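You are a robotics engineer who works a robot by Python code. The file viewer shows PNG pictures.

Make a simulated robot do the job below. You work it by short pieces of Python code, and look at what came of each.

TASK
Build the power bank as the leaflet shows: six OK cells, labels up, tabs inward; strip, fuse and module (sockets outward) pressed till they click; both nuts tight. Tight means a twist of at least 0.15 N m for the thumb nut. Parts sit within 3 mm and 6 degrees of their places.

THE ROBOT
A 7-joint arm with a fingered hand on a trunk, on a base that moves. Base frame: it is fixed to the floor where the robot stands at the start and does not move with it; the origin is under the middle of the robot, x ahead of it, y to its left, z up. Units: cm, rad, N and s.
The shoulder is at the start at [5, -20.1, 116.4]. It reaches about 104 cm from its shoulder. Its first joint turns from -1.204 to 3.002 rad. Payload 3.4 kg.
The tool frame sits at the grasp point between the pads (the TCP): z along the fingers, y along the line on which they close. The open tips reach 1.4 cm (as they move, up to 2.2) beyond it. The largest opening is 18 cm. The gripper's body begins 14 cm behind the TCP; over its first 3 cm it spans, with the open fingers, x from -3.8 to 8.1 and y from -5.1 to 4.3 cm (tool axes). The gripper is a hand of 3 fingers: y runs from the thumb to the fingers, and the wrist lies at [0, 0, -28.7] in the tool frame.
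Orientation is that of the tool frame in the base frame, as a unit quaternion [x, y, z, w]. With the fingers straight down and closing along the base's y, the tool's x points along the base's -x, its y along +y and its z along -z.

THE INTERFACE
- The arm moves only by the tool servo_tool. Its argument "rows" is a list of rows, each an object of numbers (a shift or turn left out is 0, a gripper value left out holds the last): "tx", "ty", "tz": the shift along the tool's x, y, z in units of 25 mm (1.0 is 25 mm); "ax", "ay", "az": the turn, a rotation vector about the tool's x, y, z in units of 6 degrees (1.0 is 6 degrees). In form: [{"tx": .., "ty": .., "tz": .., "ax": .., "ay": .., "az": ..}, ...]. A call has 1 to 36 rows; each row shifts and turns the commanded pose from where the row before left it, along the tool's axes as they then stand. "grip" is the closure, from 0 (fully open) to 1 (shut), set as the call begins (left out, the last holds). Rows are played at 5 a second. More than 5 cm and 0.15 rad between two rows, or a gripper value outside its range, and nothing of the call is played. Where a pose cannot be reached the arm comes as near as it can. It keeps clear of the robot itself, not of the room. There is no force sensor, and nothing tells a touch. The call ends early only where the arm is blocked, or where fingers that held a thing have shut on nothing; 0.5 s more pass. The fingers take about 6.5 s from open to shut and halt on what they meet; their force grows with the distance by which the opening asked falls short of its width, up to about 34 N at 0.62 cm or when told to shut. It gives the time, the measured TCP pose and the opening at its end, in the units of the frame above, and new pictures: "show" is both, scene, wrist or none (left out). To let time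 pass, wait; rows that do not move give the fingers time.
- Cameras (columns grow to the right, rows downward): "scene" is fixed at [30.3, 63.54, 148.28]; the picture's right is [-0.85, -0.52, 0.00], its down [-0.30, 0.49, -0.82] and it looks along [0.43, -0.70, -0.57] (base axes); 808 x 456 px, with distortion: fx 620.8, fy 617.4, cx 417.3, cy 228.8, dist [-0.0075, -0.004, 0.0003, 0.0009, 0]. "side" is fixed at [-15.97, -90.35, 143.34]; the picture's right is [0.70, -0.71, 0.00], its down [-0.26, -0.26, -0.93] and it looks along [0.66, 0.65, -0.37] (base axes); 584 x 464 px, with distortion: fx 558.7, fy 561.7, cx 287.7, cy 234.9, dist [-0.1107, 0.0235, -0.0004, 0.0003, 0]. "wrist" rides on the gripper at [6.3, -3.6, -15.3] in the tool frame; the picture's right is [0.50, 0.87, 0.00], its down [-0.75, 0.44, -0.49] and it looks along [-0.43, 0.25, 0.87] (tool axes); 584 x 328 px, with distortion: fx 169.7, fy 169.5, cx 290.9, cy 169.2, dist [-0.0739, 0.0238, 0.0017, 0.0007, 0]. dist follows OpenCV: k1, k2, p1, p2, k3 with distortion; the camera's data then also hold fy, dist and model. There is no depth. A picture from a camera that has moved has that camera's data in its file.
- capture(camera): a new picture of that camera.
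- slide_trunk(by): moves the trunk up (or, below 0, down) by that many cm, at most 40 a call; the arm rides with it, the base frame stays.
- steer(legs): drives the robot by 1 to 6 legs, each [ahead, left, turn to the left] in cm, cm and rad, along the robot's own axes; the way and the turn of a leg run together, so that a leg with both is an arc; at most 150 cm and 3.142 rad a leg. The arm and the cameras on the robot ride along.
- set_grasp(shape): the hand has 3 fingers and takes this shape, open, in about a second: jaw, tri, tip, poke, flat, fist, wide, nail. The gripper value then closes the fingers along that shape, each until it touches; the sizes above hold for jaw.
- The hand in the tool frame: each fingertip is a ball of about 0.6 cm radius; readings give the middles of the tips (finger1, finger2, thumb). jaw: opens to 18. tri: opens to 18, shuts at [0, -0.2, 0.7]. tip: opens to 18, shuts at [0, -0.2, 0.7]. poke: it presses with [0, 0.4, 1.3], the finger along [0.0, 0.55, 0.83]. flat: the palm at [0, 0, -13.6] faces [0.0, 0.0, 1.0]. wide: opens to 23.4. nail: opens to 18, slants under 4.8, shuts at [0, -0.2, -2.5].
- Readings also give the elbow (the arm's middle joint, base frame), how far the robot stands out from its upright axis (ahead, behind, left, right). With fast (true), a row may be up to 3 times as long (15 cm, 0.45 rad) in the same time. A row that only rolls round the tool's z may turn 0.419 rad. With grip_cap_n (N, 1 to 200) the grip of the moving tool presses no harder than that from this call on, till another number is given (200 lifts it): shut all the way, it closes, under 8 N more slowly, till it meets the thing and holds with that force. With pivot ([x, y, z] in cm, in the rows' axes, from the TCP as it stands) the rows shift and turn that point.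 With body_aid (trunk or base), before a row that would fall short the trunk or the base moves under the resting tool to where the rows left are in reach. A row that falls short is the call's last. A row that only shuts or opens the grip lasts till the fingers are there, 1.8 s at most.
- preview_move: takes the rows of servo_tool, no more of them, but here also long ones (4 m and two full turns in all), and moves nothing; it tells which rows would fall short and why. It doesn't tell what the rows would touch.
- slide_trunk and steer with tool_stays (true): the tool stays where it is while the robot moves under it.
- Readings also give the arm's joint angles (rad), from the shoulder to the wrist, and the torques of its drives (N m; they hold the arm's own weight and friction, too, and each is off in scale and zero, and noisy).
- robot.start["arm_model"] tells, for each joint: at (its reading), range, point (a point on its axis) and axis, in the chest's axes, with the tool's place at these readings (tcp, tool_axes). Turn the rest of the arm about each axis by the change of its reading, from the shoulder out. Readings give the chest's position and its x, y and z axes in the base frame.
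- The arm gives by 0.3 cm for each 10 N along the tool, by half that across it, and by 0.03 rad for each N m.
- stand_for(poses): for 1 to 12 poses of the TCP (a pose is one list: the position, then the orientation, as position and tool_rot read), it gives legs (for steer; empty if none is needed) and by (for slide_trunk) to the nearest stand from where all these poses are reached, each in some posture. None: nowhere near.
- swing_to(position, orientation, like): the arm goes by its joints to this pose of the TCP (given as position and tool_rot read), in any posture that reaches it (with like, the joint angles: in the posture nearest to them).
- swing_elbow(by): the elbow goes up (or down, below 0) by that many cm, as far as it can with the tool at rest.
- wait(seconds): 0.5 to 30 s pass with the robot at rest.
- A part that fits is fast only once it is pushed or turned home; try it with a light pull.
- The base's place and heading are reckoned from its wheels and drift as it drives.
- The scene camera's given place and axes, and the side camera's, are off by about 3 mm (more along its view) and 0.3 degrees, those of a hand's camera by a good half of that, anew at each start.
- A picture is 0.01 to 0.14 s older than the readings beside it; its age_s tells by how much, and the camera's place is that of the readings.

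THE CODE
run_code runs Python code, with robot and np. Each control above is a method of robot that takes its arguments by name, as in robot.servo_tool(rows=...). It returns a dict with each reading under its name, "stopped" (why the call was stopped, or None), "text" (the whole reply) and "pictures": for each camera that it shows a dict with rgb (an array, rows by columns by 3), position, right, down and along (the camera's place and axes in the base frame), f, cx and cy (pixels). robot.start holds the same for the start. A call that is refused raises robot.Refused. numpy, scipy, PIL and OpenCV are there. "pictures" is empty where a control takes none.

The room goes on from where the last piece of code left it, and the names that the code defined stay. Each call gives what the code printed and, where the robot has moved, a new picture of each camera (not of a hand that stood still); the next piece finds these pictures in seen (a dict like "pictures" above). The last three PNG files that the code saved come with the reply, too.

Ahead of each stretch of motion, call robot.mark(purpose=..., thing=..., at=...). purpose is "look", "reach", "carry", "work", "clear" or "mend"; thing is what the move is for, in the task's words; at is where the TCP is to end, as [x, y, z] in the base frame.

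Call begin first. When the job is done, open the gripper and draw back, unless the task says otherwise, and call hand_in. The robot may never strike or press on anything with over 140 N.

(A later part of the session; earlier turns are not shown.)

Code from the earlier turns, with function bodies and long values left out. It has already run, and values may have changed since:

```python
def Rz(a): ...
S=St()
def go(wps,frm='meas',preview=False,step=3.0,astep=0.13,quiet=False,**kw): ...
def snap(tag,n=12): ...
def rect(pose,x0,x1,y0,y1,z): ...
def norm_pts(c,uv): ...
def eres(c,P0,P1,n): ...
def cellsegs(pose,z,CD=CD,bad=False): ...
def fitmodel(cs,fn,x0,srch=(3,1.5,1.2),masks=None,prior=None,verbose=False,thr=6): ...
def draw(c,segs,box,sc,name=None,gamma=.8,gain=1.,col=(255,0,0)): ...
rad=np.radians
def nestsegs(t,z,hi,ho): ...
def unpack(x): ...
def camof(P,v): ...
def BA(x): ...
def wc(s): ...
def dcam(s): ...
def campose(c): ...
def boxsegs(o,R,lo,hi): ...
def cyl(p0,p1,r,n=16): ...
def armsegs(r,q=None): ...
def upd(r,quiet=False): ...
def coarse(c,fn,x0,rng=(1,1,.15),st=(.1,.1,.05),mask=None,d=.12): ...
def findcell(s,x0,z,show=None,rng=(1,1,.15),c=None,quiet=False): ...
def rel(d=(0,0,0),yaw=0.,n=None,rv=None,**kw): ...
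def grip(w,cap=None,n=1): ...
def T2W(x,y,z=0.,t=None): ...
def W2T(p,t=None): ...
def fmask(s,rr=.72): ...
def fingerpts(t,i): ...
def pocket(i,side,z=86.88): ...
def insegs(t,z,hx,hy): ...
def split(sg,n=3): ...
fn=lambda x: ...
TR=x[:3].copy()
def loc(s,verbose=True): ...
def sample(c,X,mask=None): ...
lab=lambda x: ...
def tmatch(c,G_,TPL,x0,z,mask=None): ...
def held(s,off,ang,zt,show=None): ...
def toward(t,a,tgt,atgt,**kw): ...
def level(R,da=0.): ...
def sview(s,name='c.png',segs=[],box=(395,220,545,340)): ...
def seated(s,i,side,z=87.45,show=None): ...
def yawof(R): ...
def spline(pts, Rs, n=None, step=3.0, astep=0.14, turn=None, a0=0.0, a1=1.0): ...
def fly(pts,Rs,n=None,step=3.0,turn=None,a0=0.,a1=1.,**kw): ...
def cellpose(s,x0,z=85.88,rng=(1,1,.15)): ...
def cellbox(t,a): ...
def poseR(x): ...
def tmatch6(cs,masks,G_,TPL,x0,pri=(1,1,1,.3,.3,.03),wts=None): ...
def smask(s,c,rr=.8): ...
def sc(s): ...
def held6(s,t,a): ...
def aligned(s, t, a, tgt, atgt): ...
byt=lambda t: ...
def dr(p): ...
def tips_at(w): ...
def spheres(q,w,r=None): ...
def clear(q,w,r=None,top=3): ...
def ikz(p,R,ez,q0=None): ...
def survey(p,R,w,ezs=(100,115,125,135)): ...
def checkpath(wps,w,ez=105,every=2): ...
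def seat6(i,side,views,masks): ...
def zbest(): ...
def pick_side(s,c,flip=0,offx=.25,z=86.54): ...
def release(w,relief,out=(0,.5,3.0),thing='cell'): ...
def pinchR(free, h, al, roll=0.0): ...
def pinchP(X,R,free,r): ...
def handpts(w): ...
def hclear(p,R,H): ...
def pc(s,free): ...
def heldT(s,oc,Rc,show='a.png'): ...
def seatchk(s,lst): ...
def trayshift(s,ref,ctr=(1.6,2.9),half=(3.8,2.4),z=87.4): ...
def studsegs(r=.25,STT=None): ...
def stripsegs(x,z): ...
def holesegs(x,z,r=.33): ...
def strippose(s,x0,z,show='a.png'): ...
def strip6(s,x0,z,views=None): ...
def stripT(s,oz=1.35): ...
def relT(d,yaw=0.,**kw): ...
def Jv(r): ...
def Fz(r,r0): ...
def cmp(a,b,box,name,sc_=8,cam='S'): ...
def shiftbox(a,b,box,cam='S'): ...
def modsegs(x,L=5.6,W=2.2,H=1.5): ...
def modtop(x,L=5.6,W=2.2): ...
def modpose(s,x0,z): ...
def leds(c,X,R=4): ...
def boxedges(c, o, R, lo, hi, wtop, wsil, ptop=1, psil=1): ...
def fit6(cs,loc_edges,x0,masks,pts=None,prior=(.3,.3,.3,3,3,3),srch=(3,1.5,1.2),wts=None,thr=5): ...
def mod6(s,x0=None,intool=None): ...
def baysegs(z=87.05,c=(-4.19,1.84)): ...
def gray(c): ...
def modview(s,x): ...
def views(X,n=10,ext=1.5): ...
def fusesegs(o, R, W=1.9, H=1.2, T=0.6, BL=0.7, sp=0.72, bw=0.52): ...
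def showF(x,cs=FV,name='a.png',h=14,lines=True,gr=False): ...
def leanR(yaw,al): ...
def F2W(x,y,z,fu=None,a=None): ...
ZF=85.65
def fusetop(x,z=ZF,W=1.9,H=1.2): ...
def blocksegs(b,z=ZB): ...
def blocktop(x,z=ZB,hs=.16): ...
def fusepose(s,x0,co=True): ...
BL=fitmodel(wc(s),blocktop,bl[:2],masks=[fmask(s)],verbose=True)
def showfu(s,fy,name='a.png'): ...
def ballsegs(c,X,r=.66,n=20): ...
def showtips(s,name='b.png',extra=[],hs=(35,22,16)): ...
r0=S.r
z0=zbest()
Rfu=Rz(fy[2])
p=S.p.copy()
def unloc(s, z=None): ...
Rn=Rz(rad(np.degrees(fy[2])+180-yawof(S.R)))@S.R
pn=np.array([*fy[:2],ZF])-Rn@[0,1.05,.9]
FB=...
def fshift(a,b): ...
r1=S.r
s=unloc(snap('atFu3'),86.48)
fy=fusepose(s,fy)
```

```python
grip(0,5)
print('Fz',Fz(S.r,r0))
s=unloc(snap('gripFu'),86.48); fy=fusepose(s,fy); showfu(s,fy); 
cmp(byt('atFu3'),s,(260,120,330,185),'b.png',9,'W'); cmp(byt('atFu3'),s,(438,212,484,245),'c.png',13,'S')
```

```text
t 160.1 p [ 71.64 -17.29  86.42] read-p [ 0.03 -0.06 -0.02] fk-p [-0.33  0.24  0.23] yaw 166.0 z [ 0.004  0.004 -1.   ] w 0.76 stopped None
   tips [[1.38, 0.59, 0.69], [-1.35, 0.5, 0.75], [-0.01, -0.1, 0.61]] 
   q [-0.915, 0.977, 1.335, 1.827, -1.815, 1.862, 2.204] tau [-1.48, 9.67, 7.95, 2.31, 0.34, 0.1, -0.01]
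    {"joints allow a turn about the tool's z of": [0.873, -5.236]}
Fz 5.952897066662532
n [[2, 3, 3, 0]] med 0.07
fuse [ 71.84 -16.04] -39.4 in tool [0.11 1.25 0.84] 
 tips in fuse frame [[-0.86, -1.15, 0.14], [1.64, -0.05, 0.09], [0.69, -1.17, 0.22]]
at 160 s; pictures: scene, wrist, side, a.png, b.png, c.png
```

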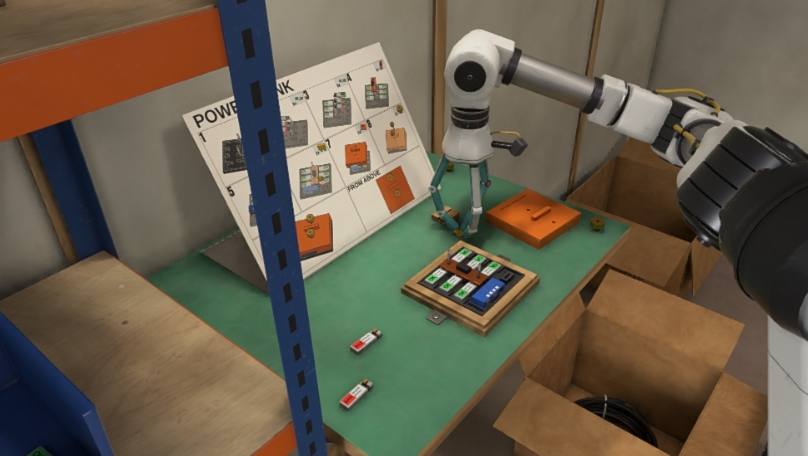

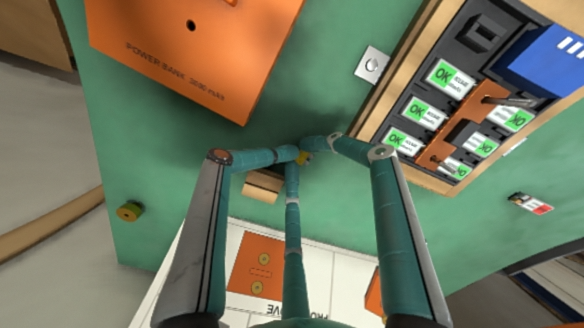

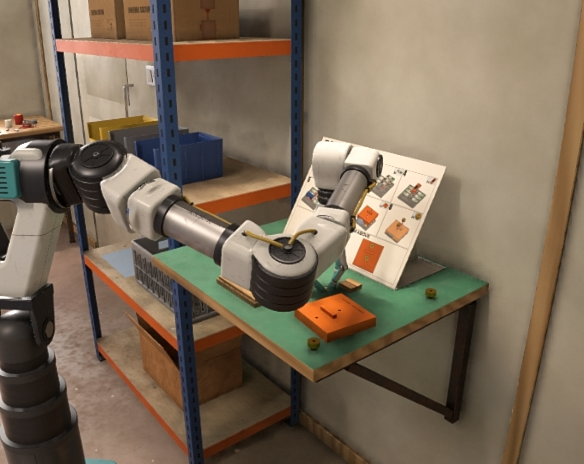

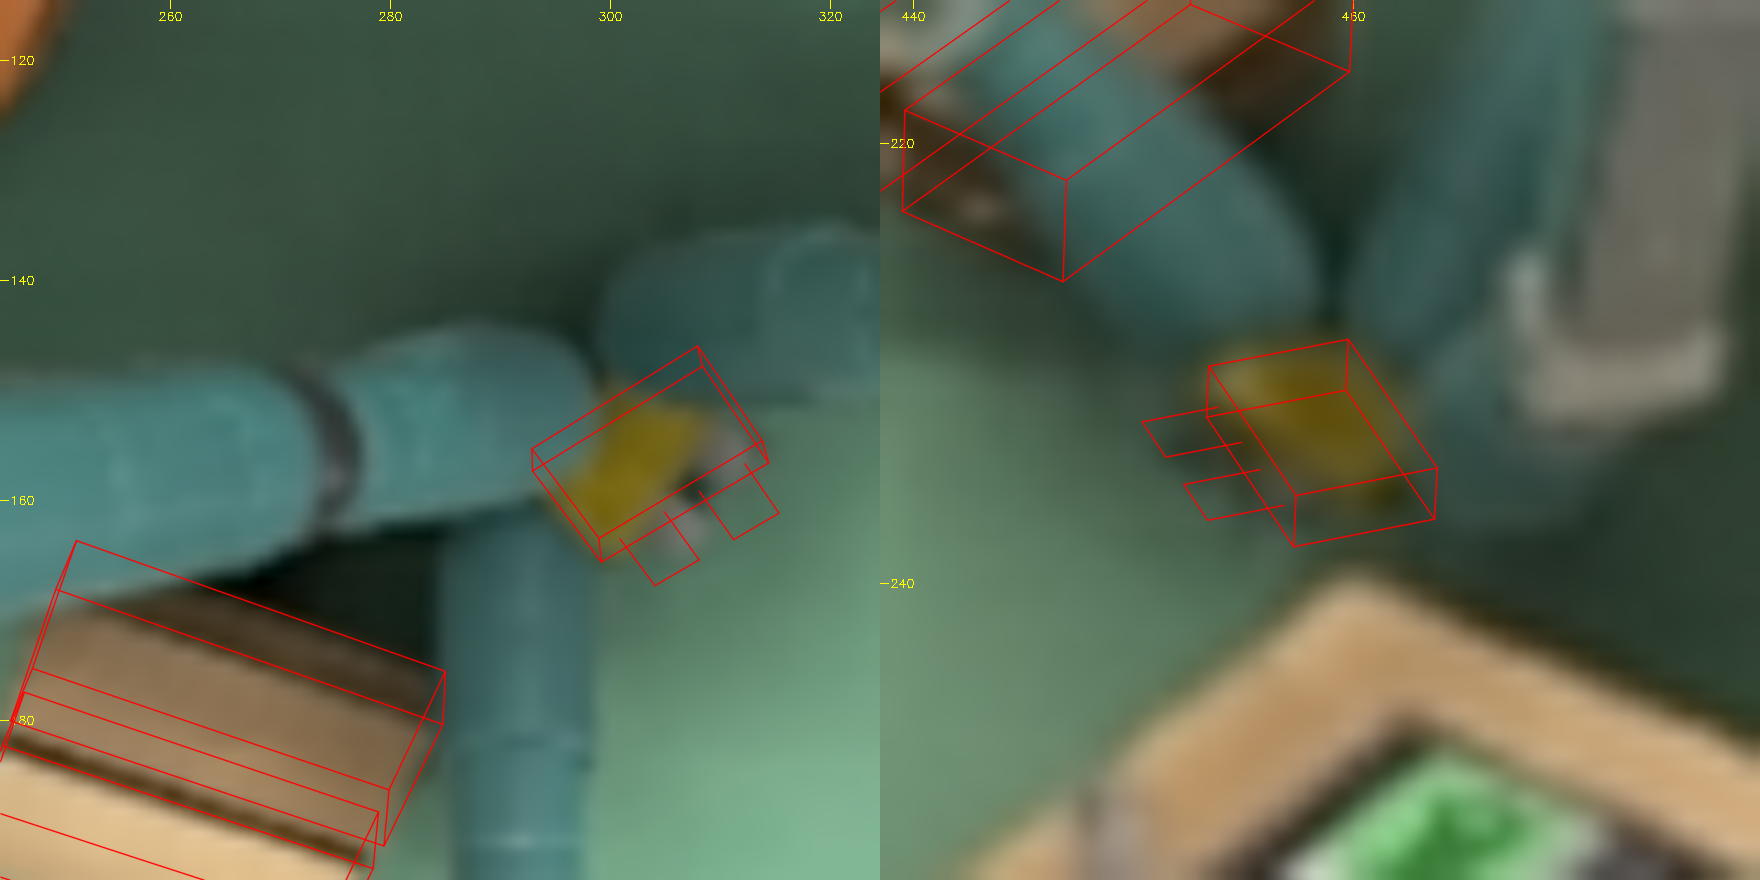

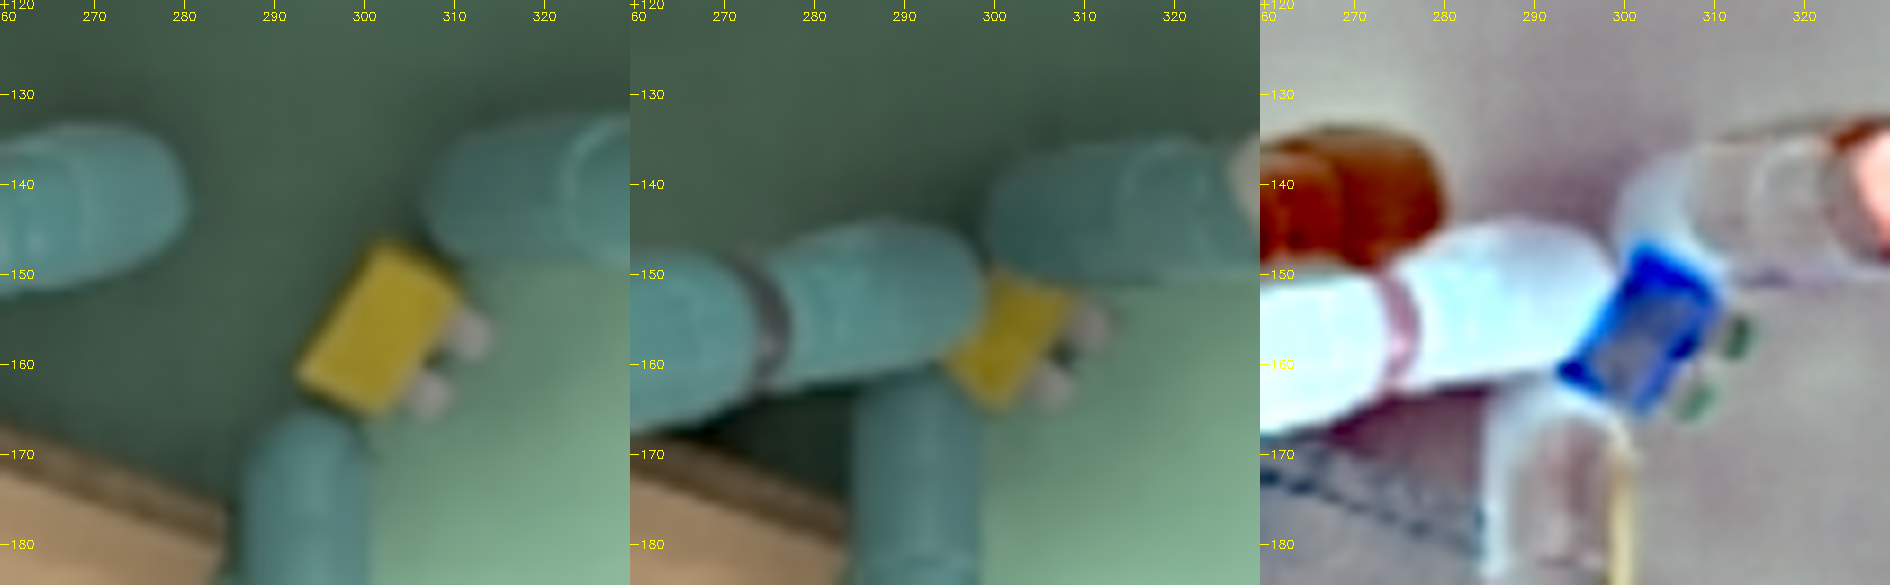

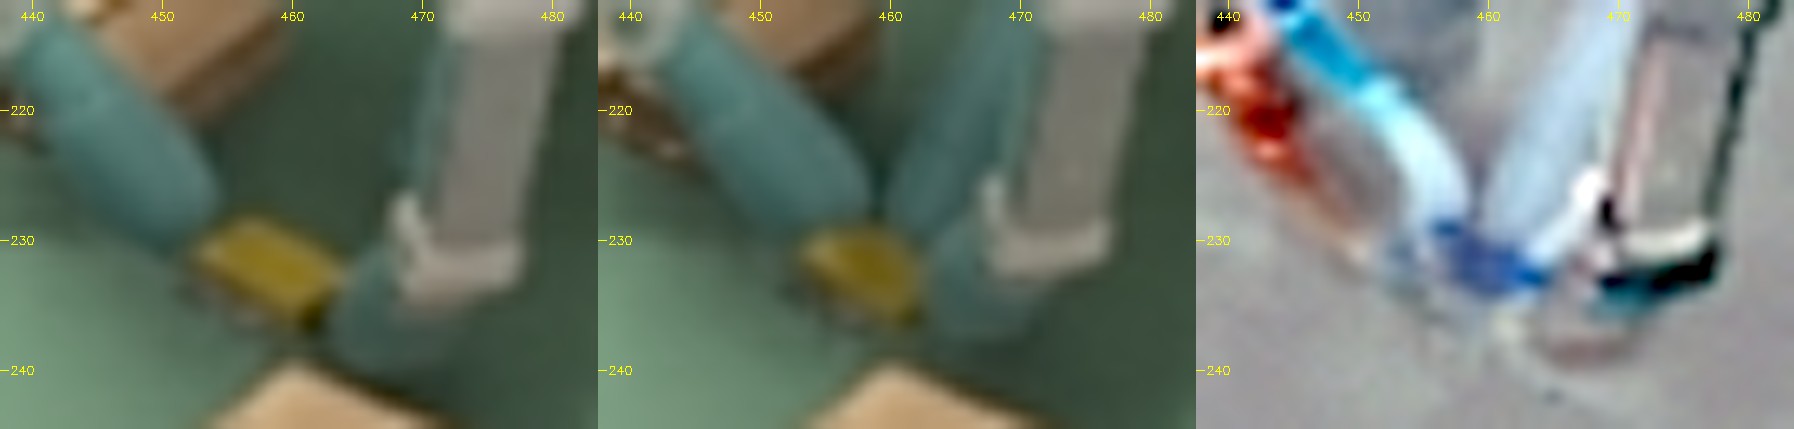

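```python
robot.mark(purpose='carry',thing='fuse',at=[75.9,-19.4,88.])
rel((0,0,.75),n=3)
s=unloc(snap('liftFu')); 
print(shiftbox(byt('gripFu'),s,(298,151,315,168),'W'))
cmp(byt('gripFu'),s,(260,120,330,185),'b.png',9,'W'); cmp(byt('gripFu'),s,(438,212,484,245),'c.png',13,'S')
```

```text
t 161.3 p [ 71.86 -17.34  87.01] read-p [-0.09  0.15 -0.08] fk-p [-0.41  0.25  0.21] yaw 165.9 z [ 0.001  0.002 -1.   ] w 0.72 stopped None
   tips [[1.2, 0.4, 0.64], [-1.29, 0.36, 0.57], [0.01, 0.03, 0.48]] 
   q [-0.915, 0.986, 1.347, 1.824, -1.812, 1.876, 2.206] tau [-0.14, 10.44, 9.72, 2.87, 0.68, 0.0, 0.0]
    {"joints allow a turn about the tool's z of": [0.873, -5.236]}
   rows 3 err [ 0.22 -0.05 -0.16] [-0.12  0.2  -0.06]
[-0.1646812  -1.51549904]
at 165 s; pictures: scene, wrist, side, b.png, c.png
```

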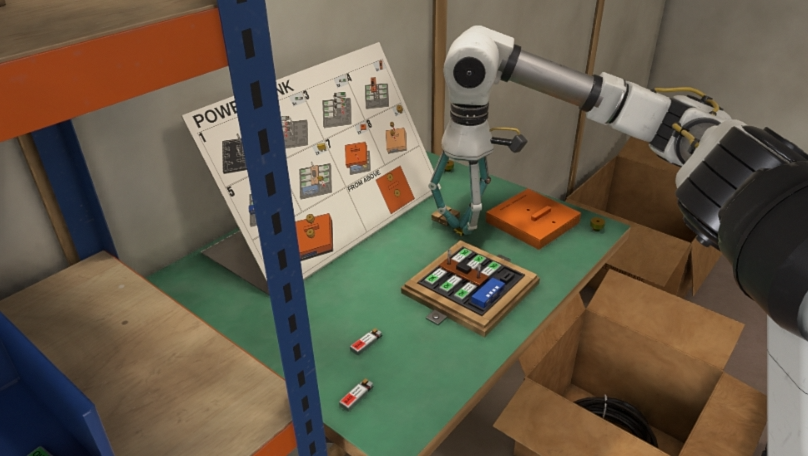

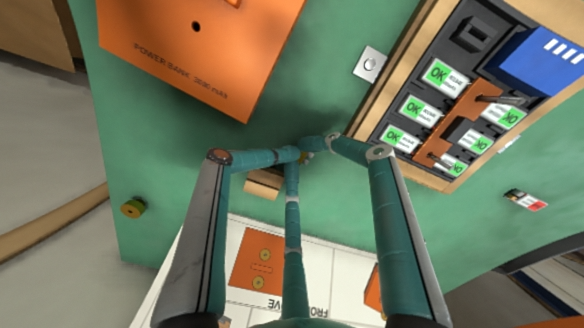

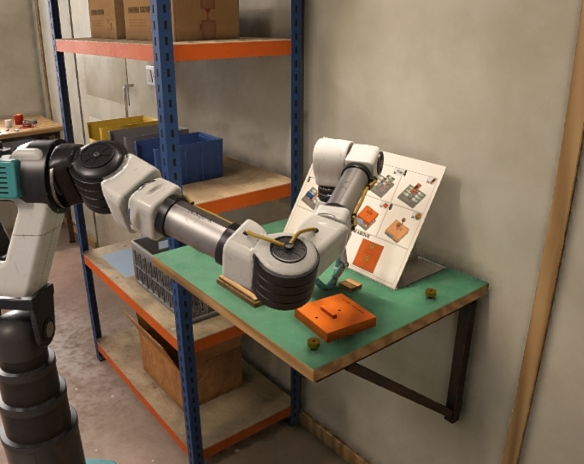

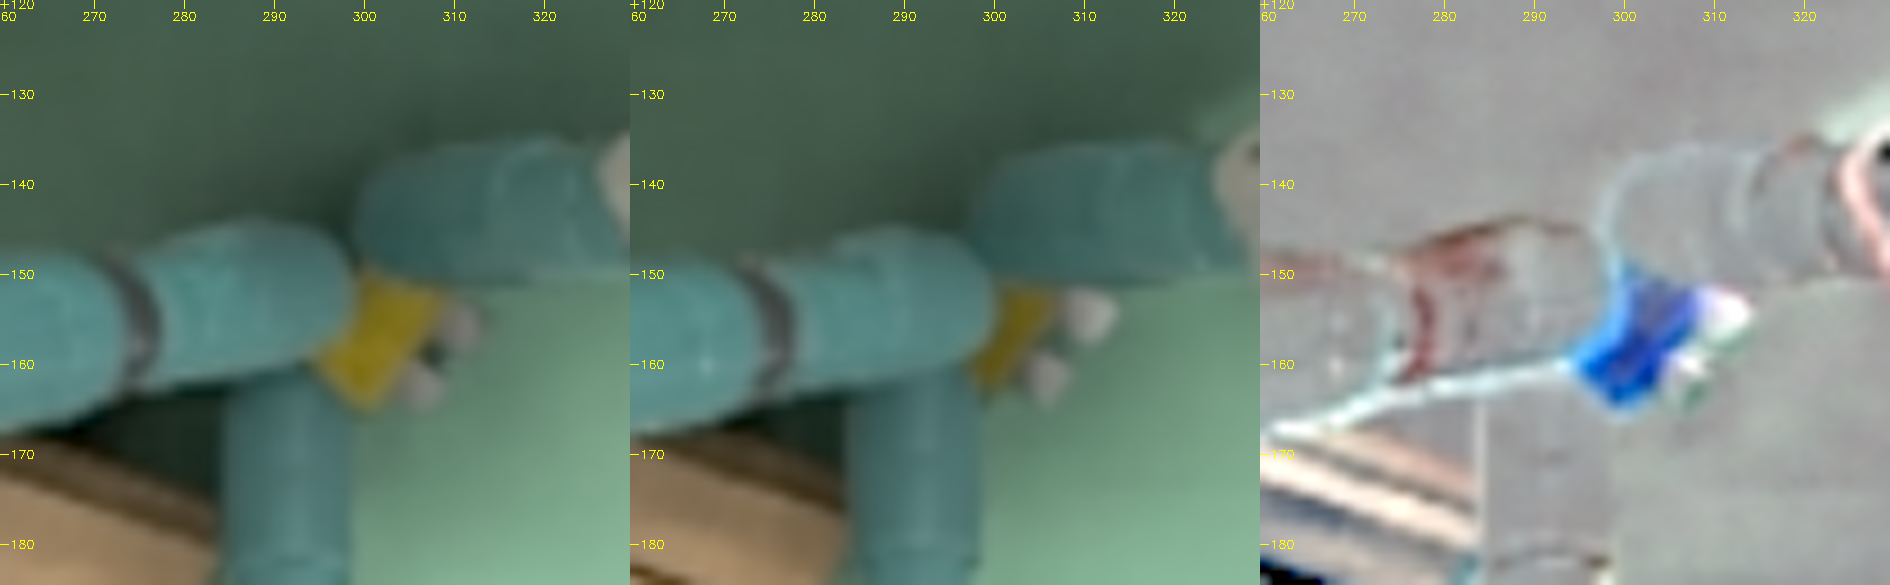

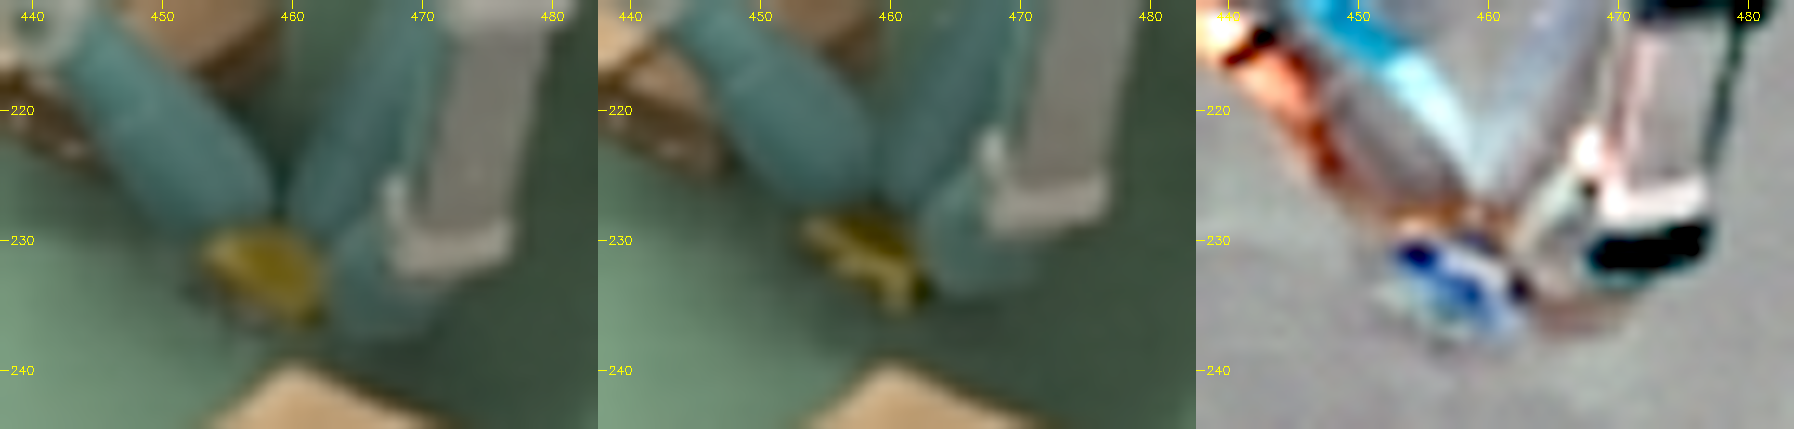

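```python
robot.mark(purpose='mend',thing='fuse',at=[71.7,-17.4,86.6])
rel((0,0,-.42),n=2)
grip(3.3)
s=unloc(snap('relFu',6)); fy=fusepose(s,[71.88,-16.35,rad(-14.6)]); showfu(s,fy)
```

```text
t 165.7 p [ 71.75 -17.22  86.62] read-p [0.09 0.05 0.1 ] fk-p [-0.35  0.18  0.34] yaw 166.0 z [ 0.004  0.003 -1.   ] w 0.74 stopped None
   tips [[1.18, 0.41, 0.62], [-1.29, 0.36, 0.57], [0.01, 0.03, 0.48]] 
   q [-0.913, 0.983, 1.34, 1.824, -1.813, 1.871, 2.206] tau [-0.72, 9.42, 7.42, 2.33, 0.24, -0.01, -0.07]
    {"joints allow a turn about the tool's z of": [0.873, -5.236]}
   rows 2 err [-0.11  0.12  0.03] [ 0.05 -0.15  0.05]
t 167.0 p [ 71.81 -17.39  86.42] read-p [-0.15  0.19  0.04] fk-p [-0.45  0.25  0.32] yaw 165.9 z [ 0.002  0.004 -1.   ] w 3.45 stopped None
   tips [[2.01, 1.15, 0.71], [-2.01, 1.18, 0.72], [-0.04, -2.29, 0.74]] 
   q [-0.915, 0.981, 1.337, 1.824, -1.815, 1.868, 2.204] tau [-0.73, 10.5, 9.36, 2.88, 0.68, -0.08, 0.02]
    {"joints allow a turn about the tool's z of": [0.873, -5.236]}
n [[7, 4, 7, 4]] med 0.09
fuse [ 71.89 -16.49] -14.8 in tool [0.14 0.89 0.78] 
 tips in fuse frame [[-1.87, 0.24, 0.06], [2.15, 0.32, 0.06], [0.22, -3.17, 0.02]]
at 167 s; pictures: scene, wrist, side, a.png
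```

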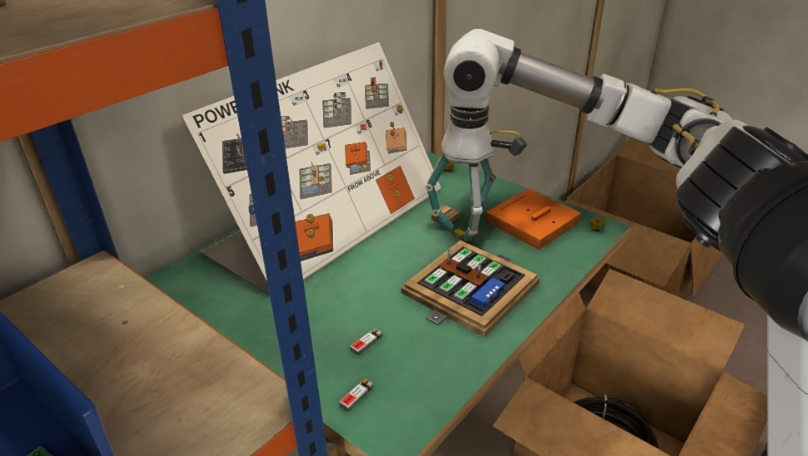

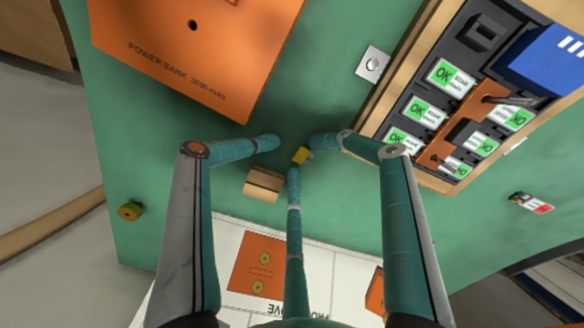

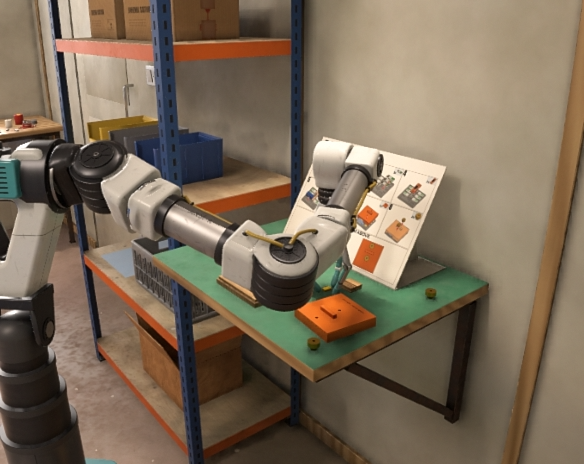

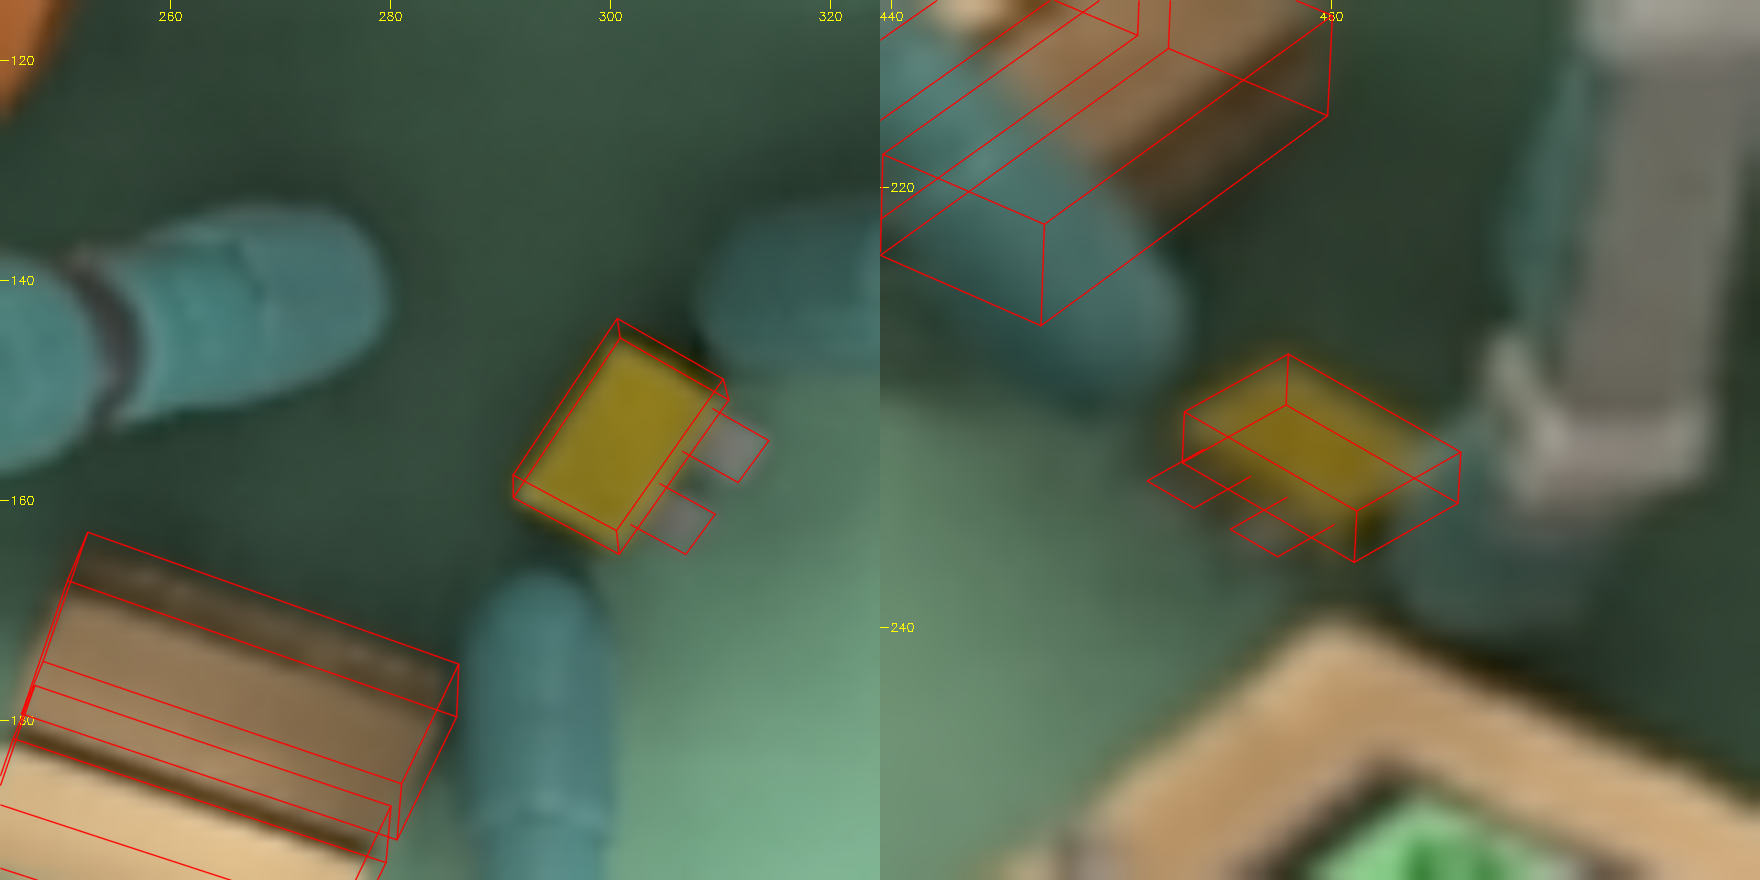

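```python
s=unloc(s,86.48); fy=fusepose(s,fy)
pn=np.array([*fy[:2],ZF])-S.R@[0,1.04,.83]; pn[2]=S.p[2]; print(pn-S.p)
robot.mark(purpose='reach',thing='fuse',at=[float(v) for v in pn])
go([(pn+[0,0,.05],Rz(rad(-.7))@S.R),(pn-[0,0,.2],None)]); print('Fz',Fz(S.r,r0))
s=unloc(snap('atFu4',8),86.48); fy=fusepose(s,fy)
```

```text
n [[7, 4, 7, 4]] med 0.1
fuse [ 71.91 -16.48] -15.1 in tool [0.12 0.9  0.83] 
 tips in fuse frame [[-1.89, 0.21, 0.12], [2.13, 0.31, 0.12], [0.22, -3.19, 0.08]]
[-0.15011034 -0.10266066  0.        ]
t 168.3 p [ 71.57 -17.39  86.42] read-p [-0.06 -0.01  0.06] fk-p [-0.54  0.18  0.31] yaw 165.1 z [-0.     0.001 -1.   ] w 3.4 stopped None
   tips [[1.97, 1.1, 0.74], [-2.01, 1.18, 0.72], [-0.04, -2.29, 0.74]] 
   q [-0.929, 0.979, 1.34, 1.826, -1.81, 1.861, 2.22] tau [-0.95, 9.84, 7.94, 2.62, 0.59, -0.14, 0.02]
    {"joints allow a turn about the tool's z of": [0.698, -5.236]}
   rows 2 err [-0.08  0.09  0.2 ] [-0.16  0.13 -0.16]
Fz 5.242542756634059
n [[7, 4, 7, 4]] med 0.09
fuse [ 71.88 -16.39] -14.8 in tool [-0.03  1.05  0.83] 
 tips in fuse frame [[-2.0, 0.05, 0.09], [1.98, 0.12, 0.11], [-0.0, -3.34, 0.09]]
at 168 s; pictures: scene, wrist, side
```

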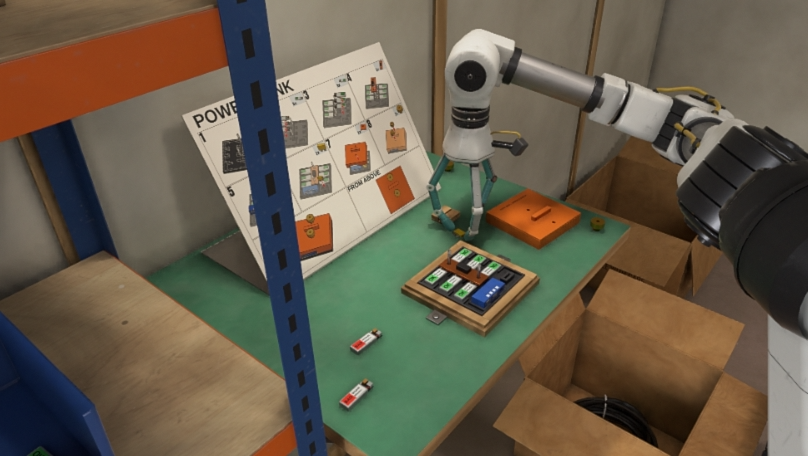

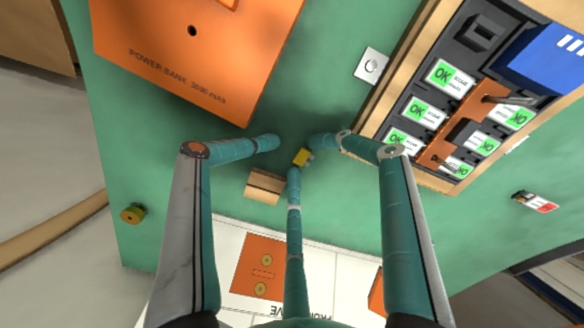

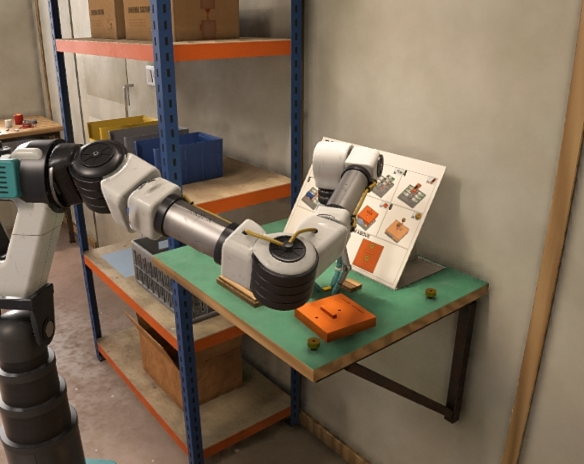

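```python
grip(1.5,3.5)
print('Fz',Fz(S.r,r0))
s=unloc(snap('gripFu2',8),86.48)
print(shiftbox(byt('atFu4'),s,(303,151,315,168),'W'))
cmp(byt('atFu4'),s,(260,120,330,185),'b.png',9,'W'); cmp(byt('atFu4'),s,(438,212,484,245),'c.png',13,'S')
```

```text
t 169.7 p [ 71.53 -17.37  86.37] read-p [-0.06 -0.01  0.06] fk-p [-0.52  0.15  0.28] yaw 165.1 z [-0.     0.002 -1.   ] w 2.02 stopped None
   tips [[1.37, 0.65, 0.59], [-1.27, 0.56, 0.63], [-0.04, -1.31, 0.67]] 
   q [-0.929, 0.977, 1.339, 1.826, -1.81, 1.859, 2.22] tau [-0.74, 10.12, 8.43, 2.06, 0.4, 0.0, -0.05]
    {"joints allow a turn about the tool's z of": [0.698, -5.236]}
Fz 4.12172816817997
[-1.17799993 -1.79020291]
at 170 s; pictures: scene, wrist, side, b.png, c.png
```

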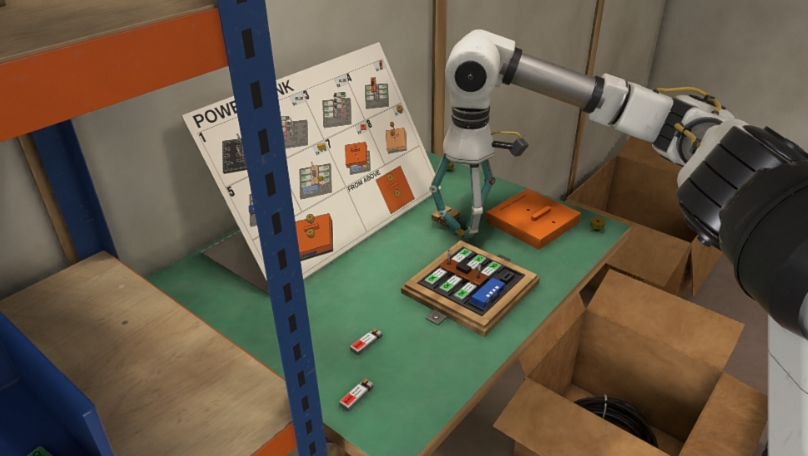

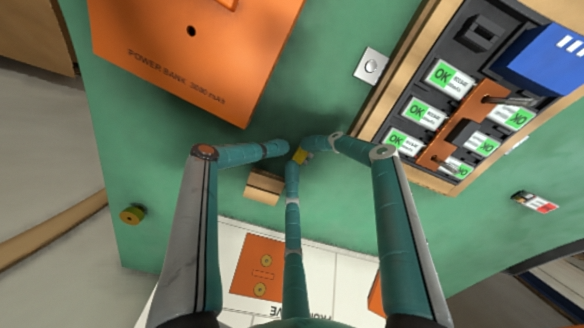

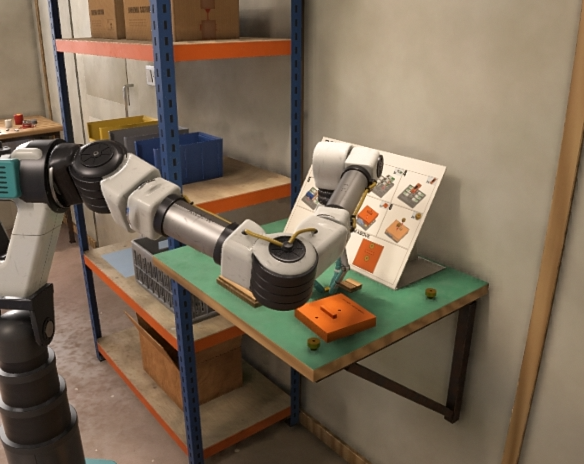

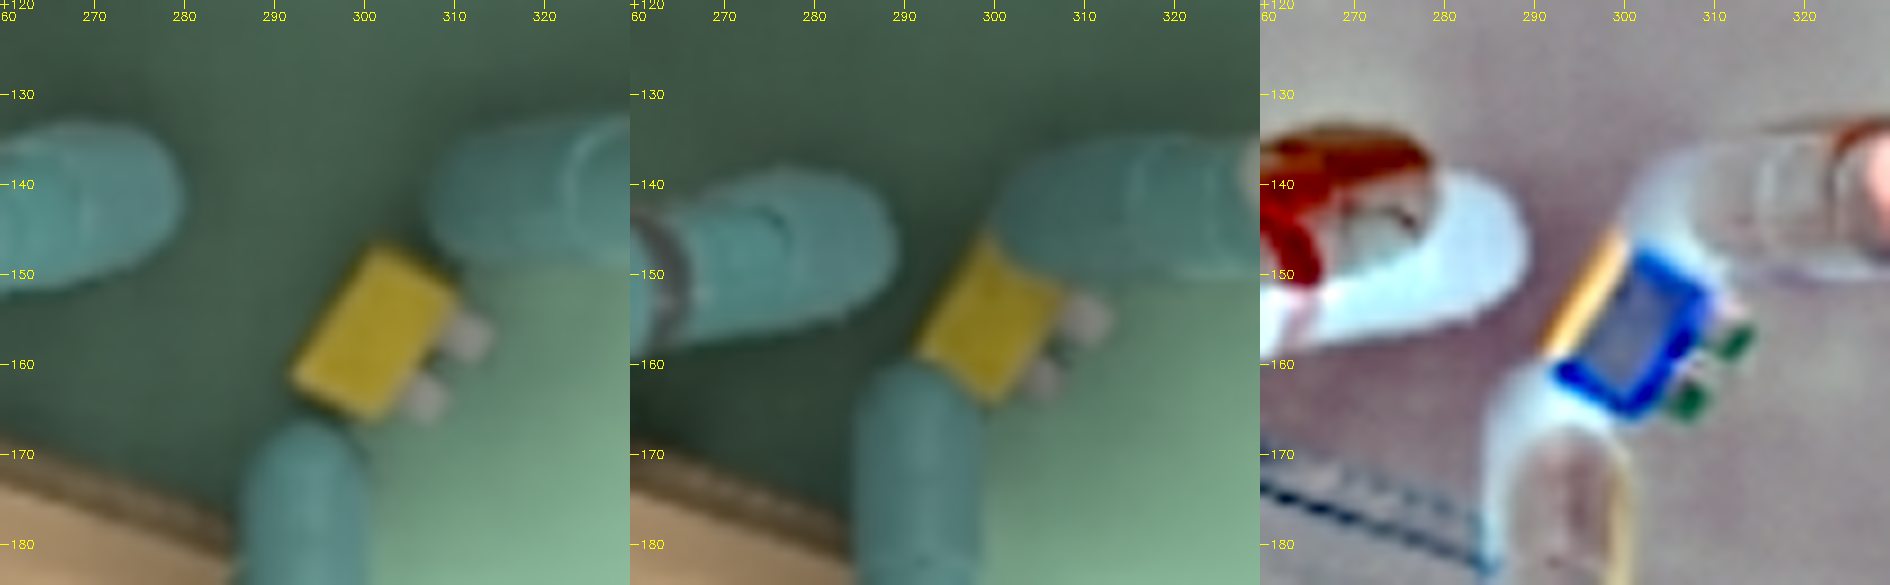

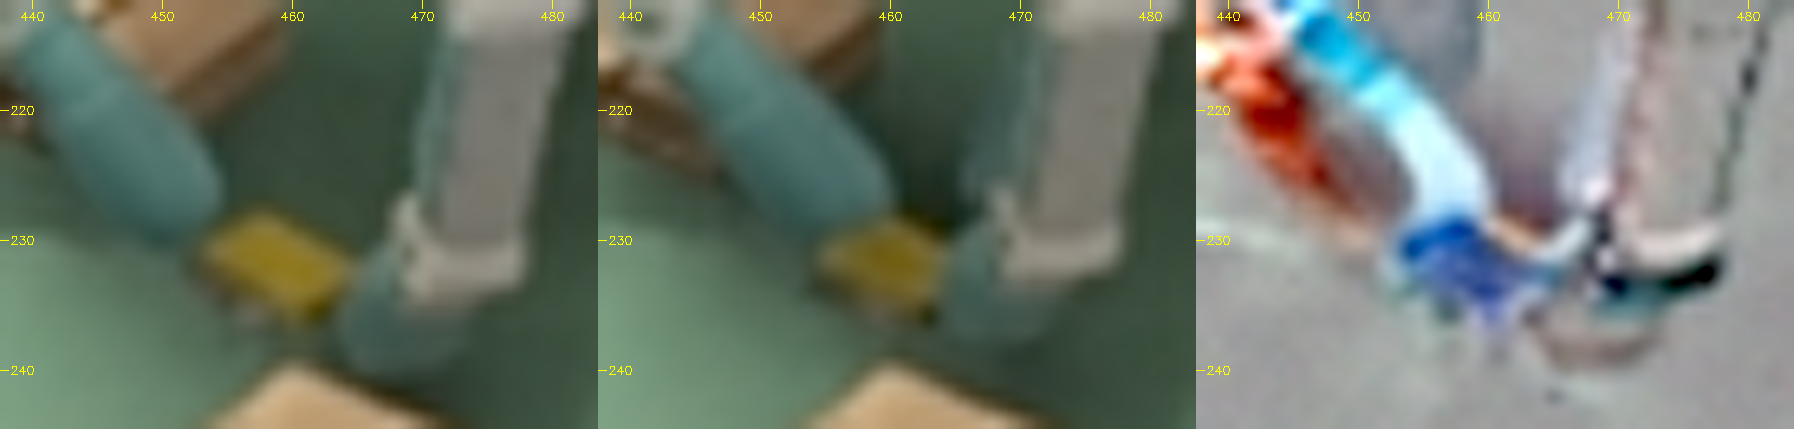

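```python
robot.mark(purpose='carry',thing='fuse',at=[75.9,-19.4,88.])
go([(S.p+[0,0,.3],None),(S.p+[0,0,1.5],None,.41)])
s=unloc(snap('liftFu2',5))
cmp(byt('gripFu2'),s,(260,120,330,185),'b.png',9,'W'); cmp(byt('gripFu2'),s,(438,208,484,245),'c.png',13,'S'); cmp(byt('gripFu2'),s,(305,268,345,300),'a.png',14,'D')
```

```text
t 171.1 p [ 71.54 -17.46  87.75] read-p [ 0.01  0.15 -0.  ] fk-p [-0.47  0.28  0.33] yaw 165.1 z [-0.     0.002 -1.   ] w 1.38 stopped None
   tips [[1.23, 0.71, 0.82], [-1.21, 0.74, 0.77], [0.02, -1.4, 0.71]] 
   q [-0.927, 0.99, 1.37, 1.826, -1.799, 1.892, 2.225] tau [-0.12, 11.63, 9.3, 2.37, 0.64, -0.11, -0.01]
    {"joints allow a turn about the tool's z of": [0.698, -5.236]}
   rows 4 err [ 0.01 -0.08 -0.12] [0.03 0.   0.  ]
at 171 s; pictures: scene, wrist, side, b.png, c.png, a.png
```

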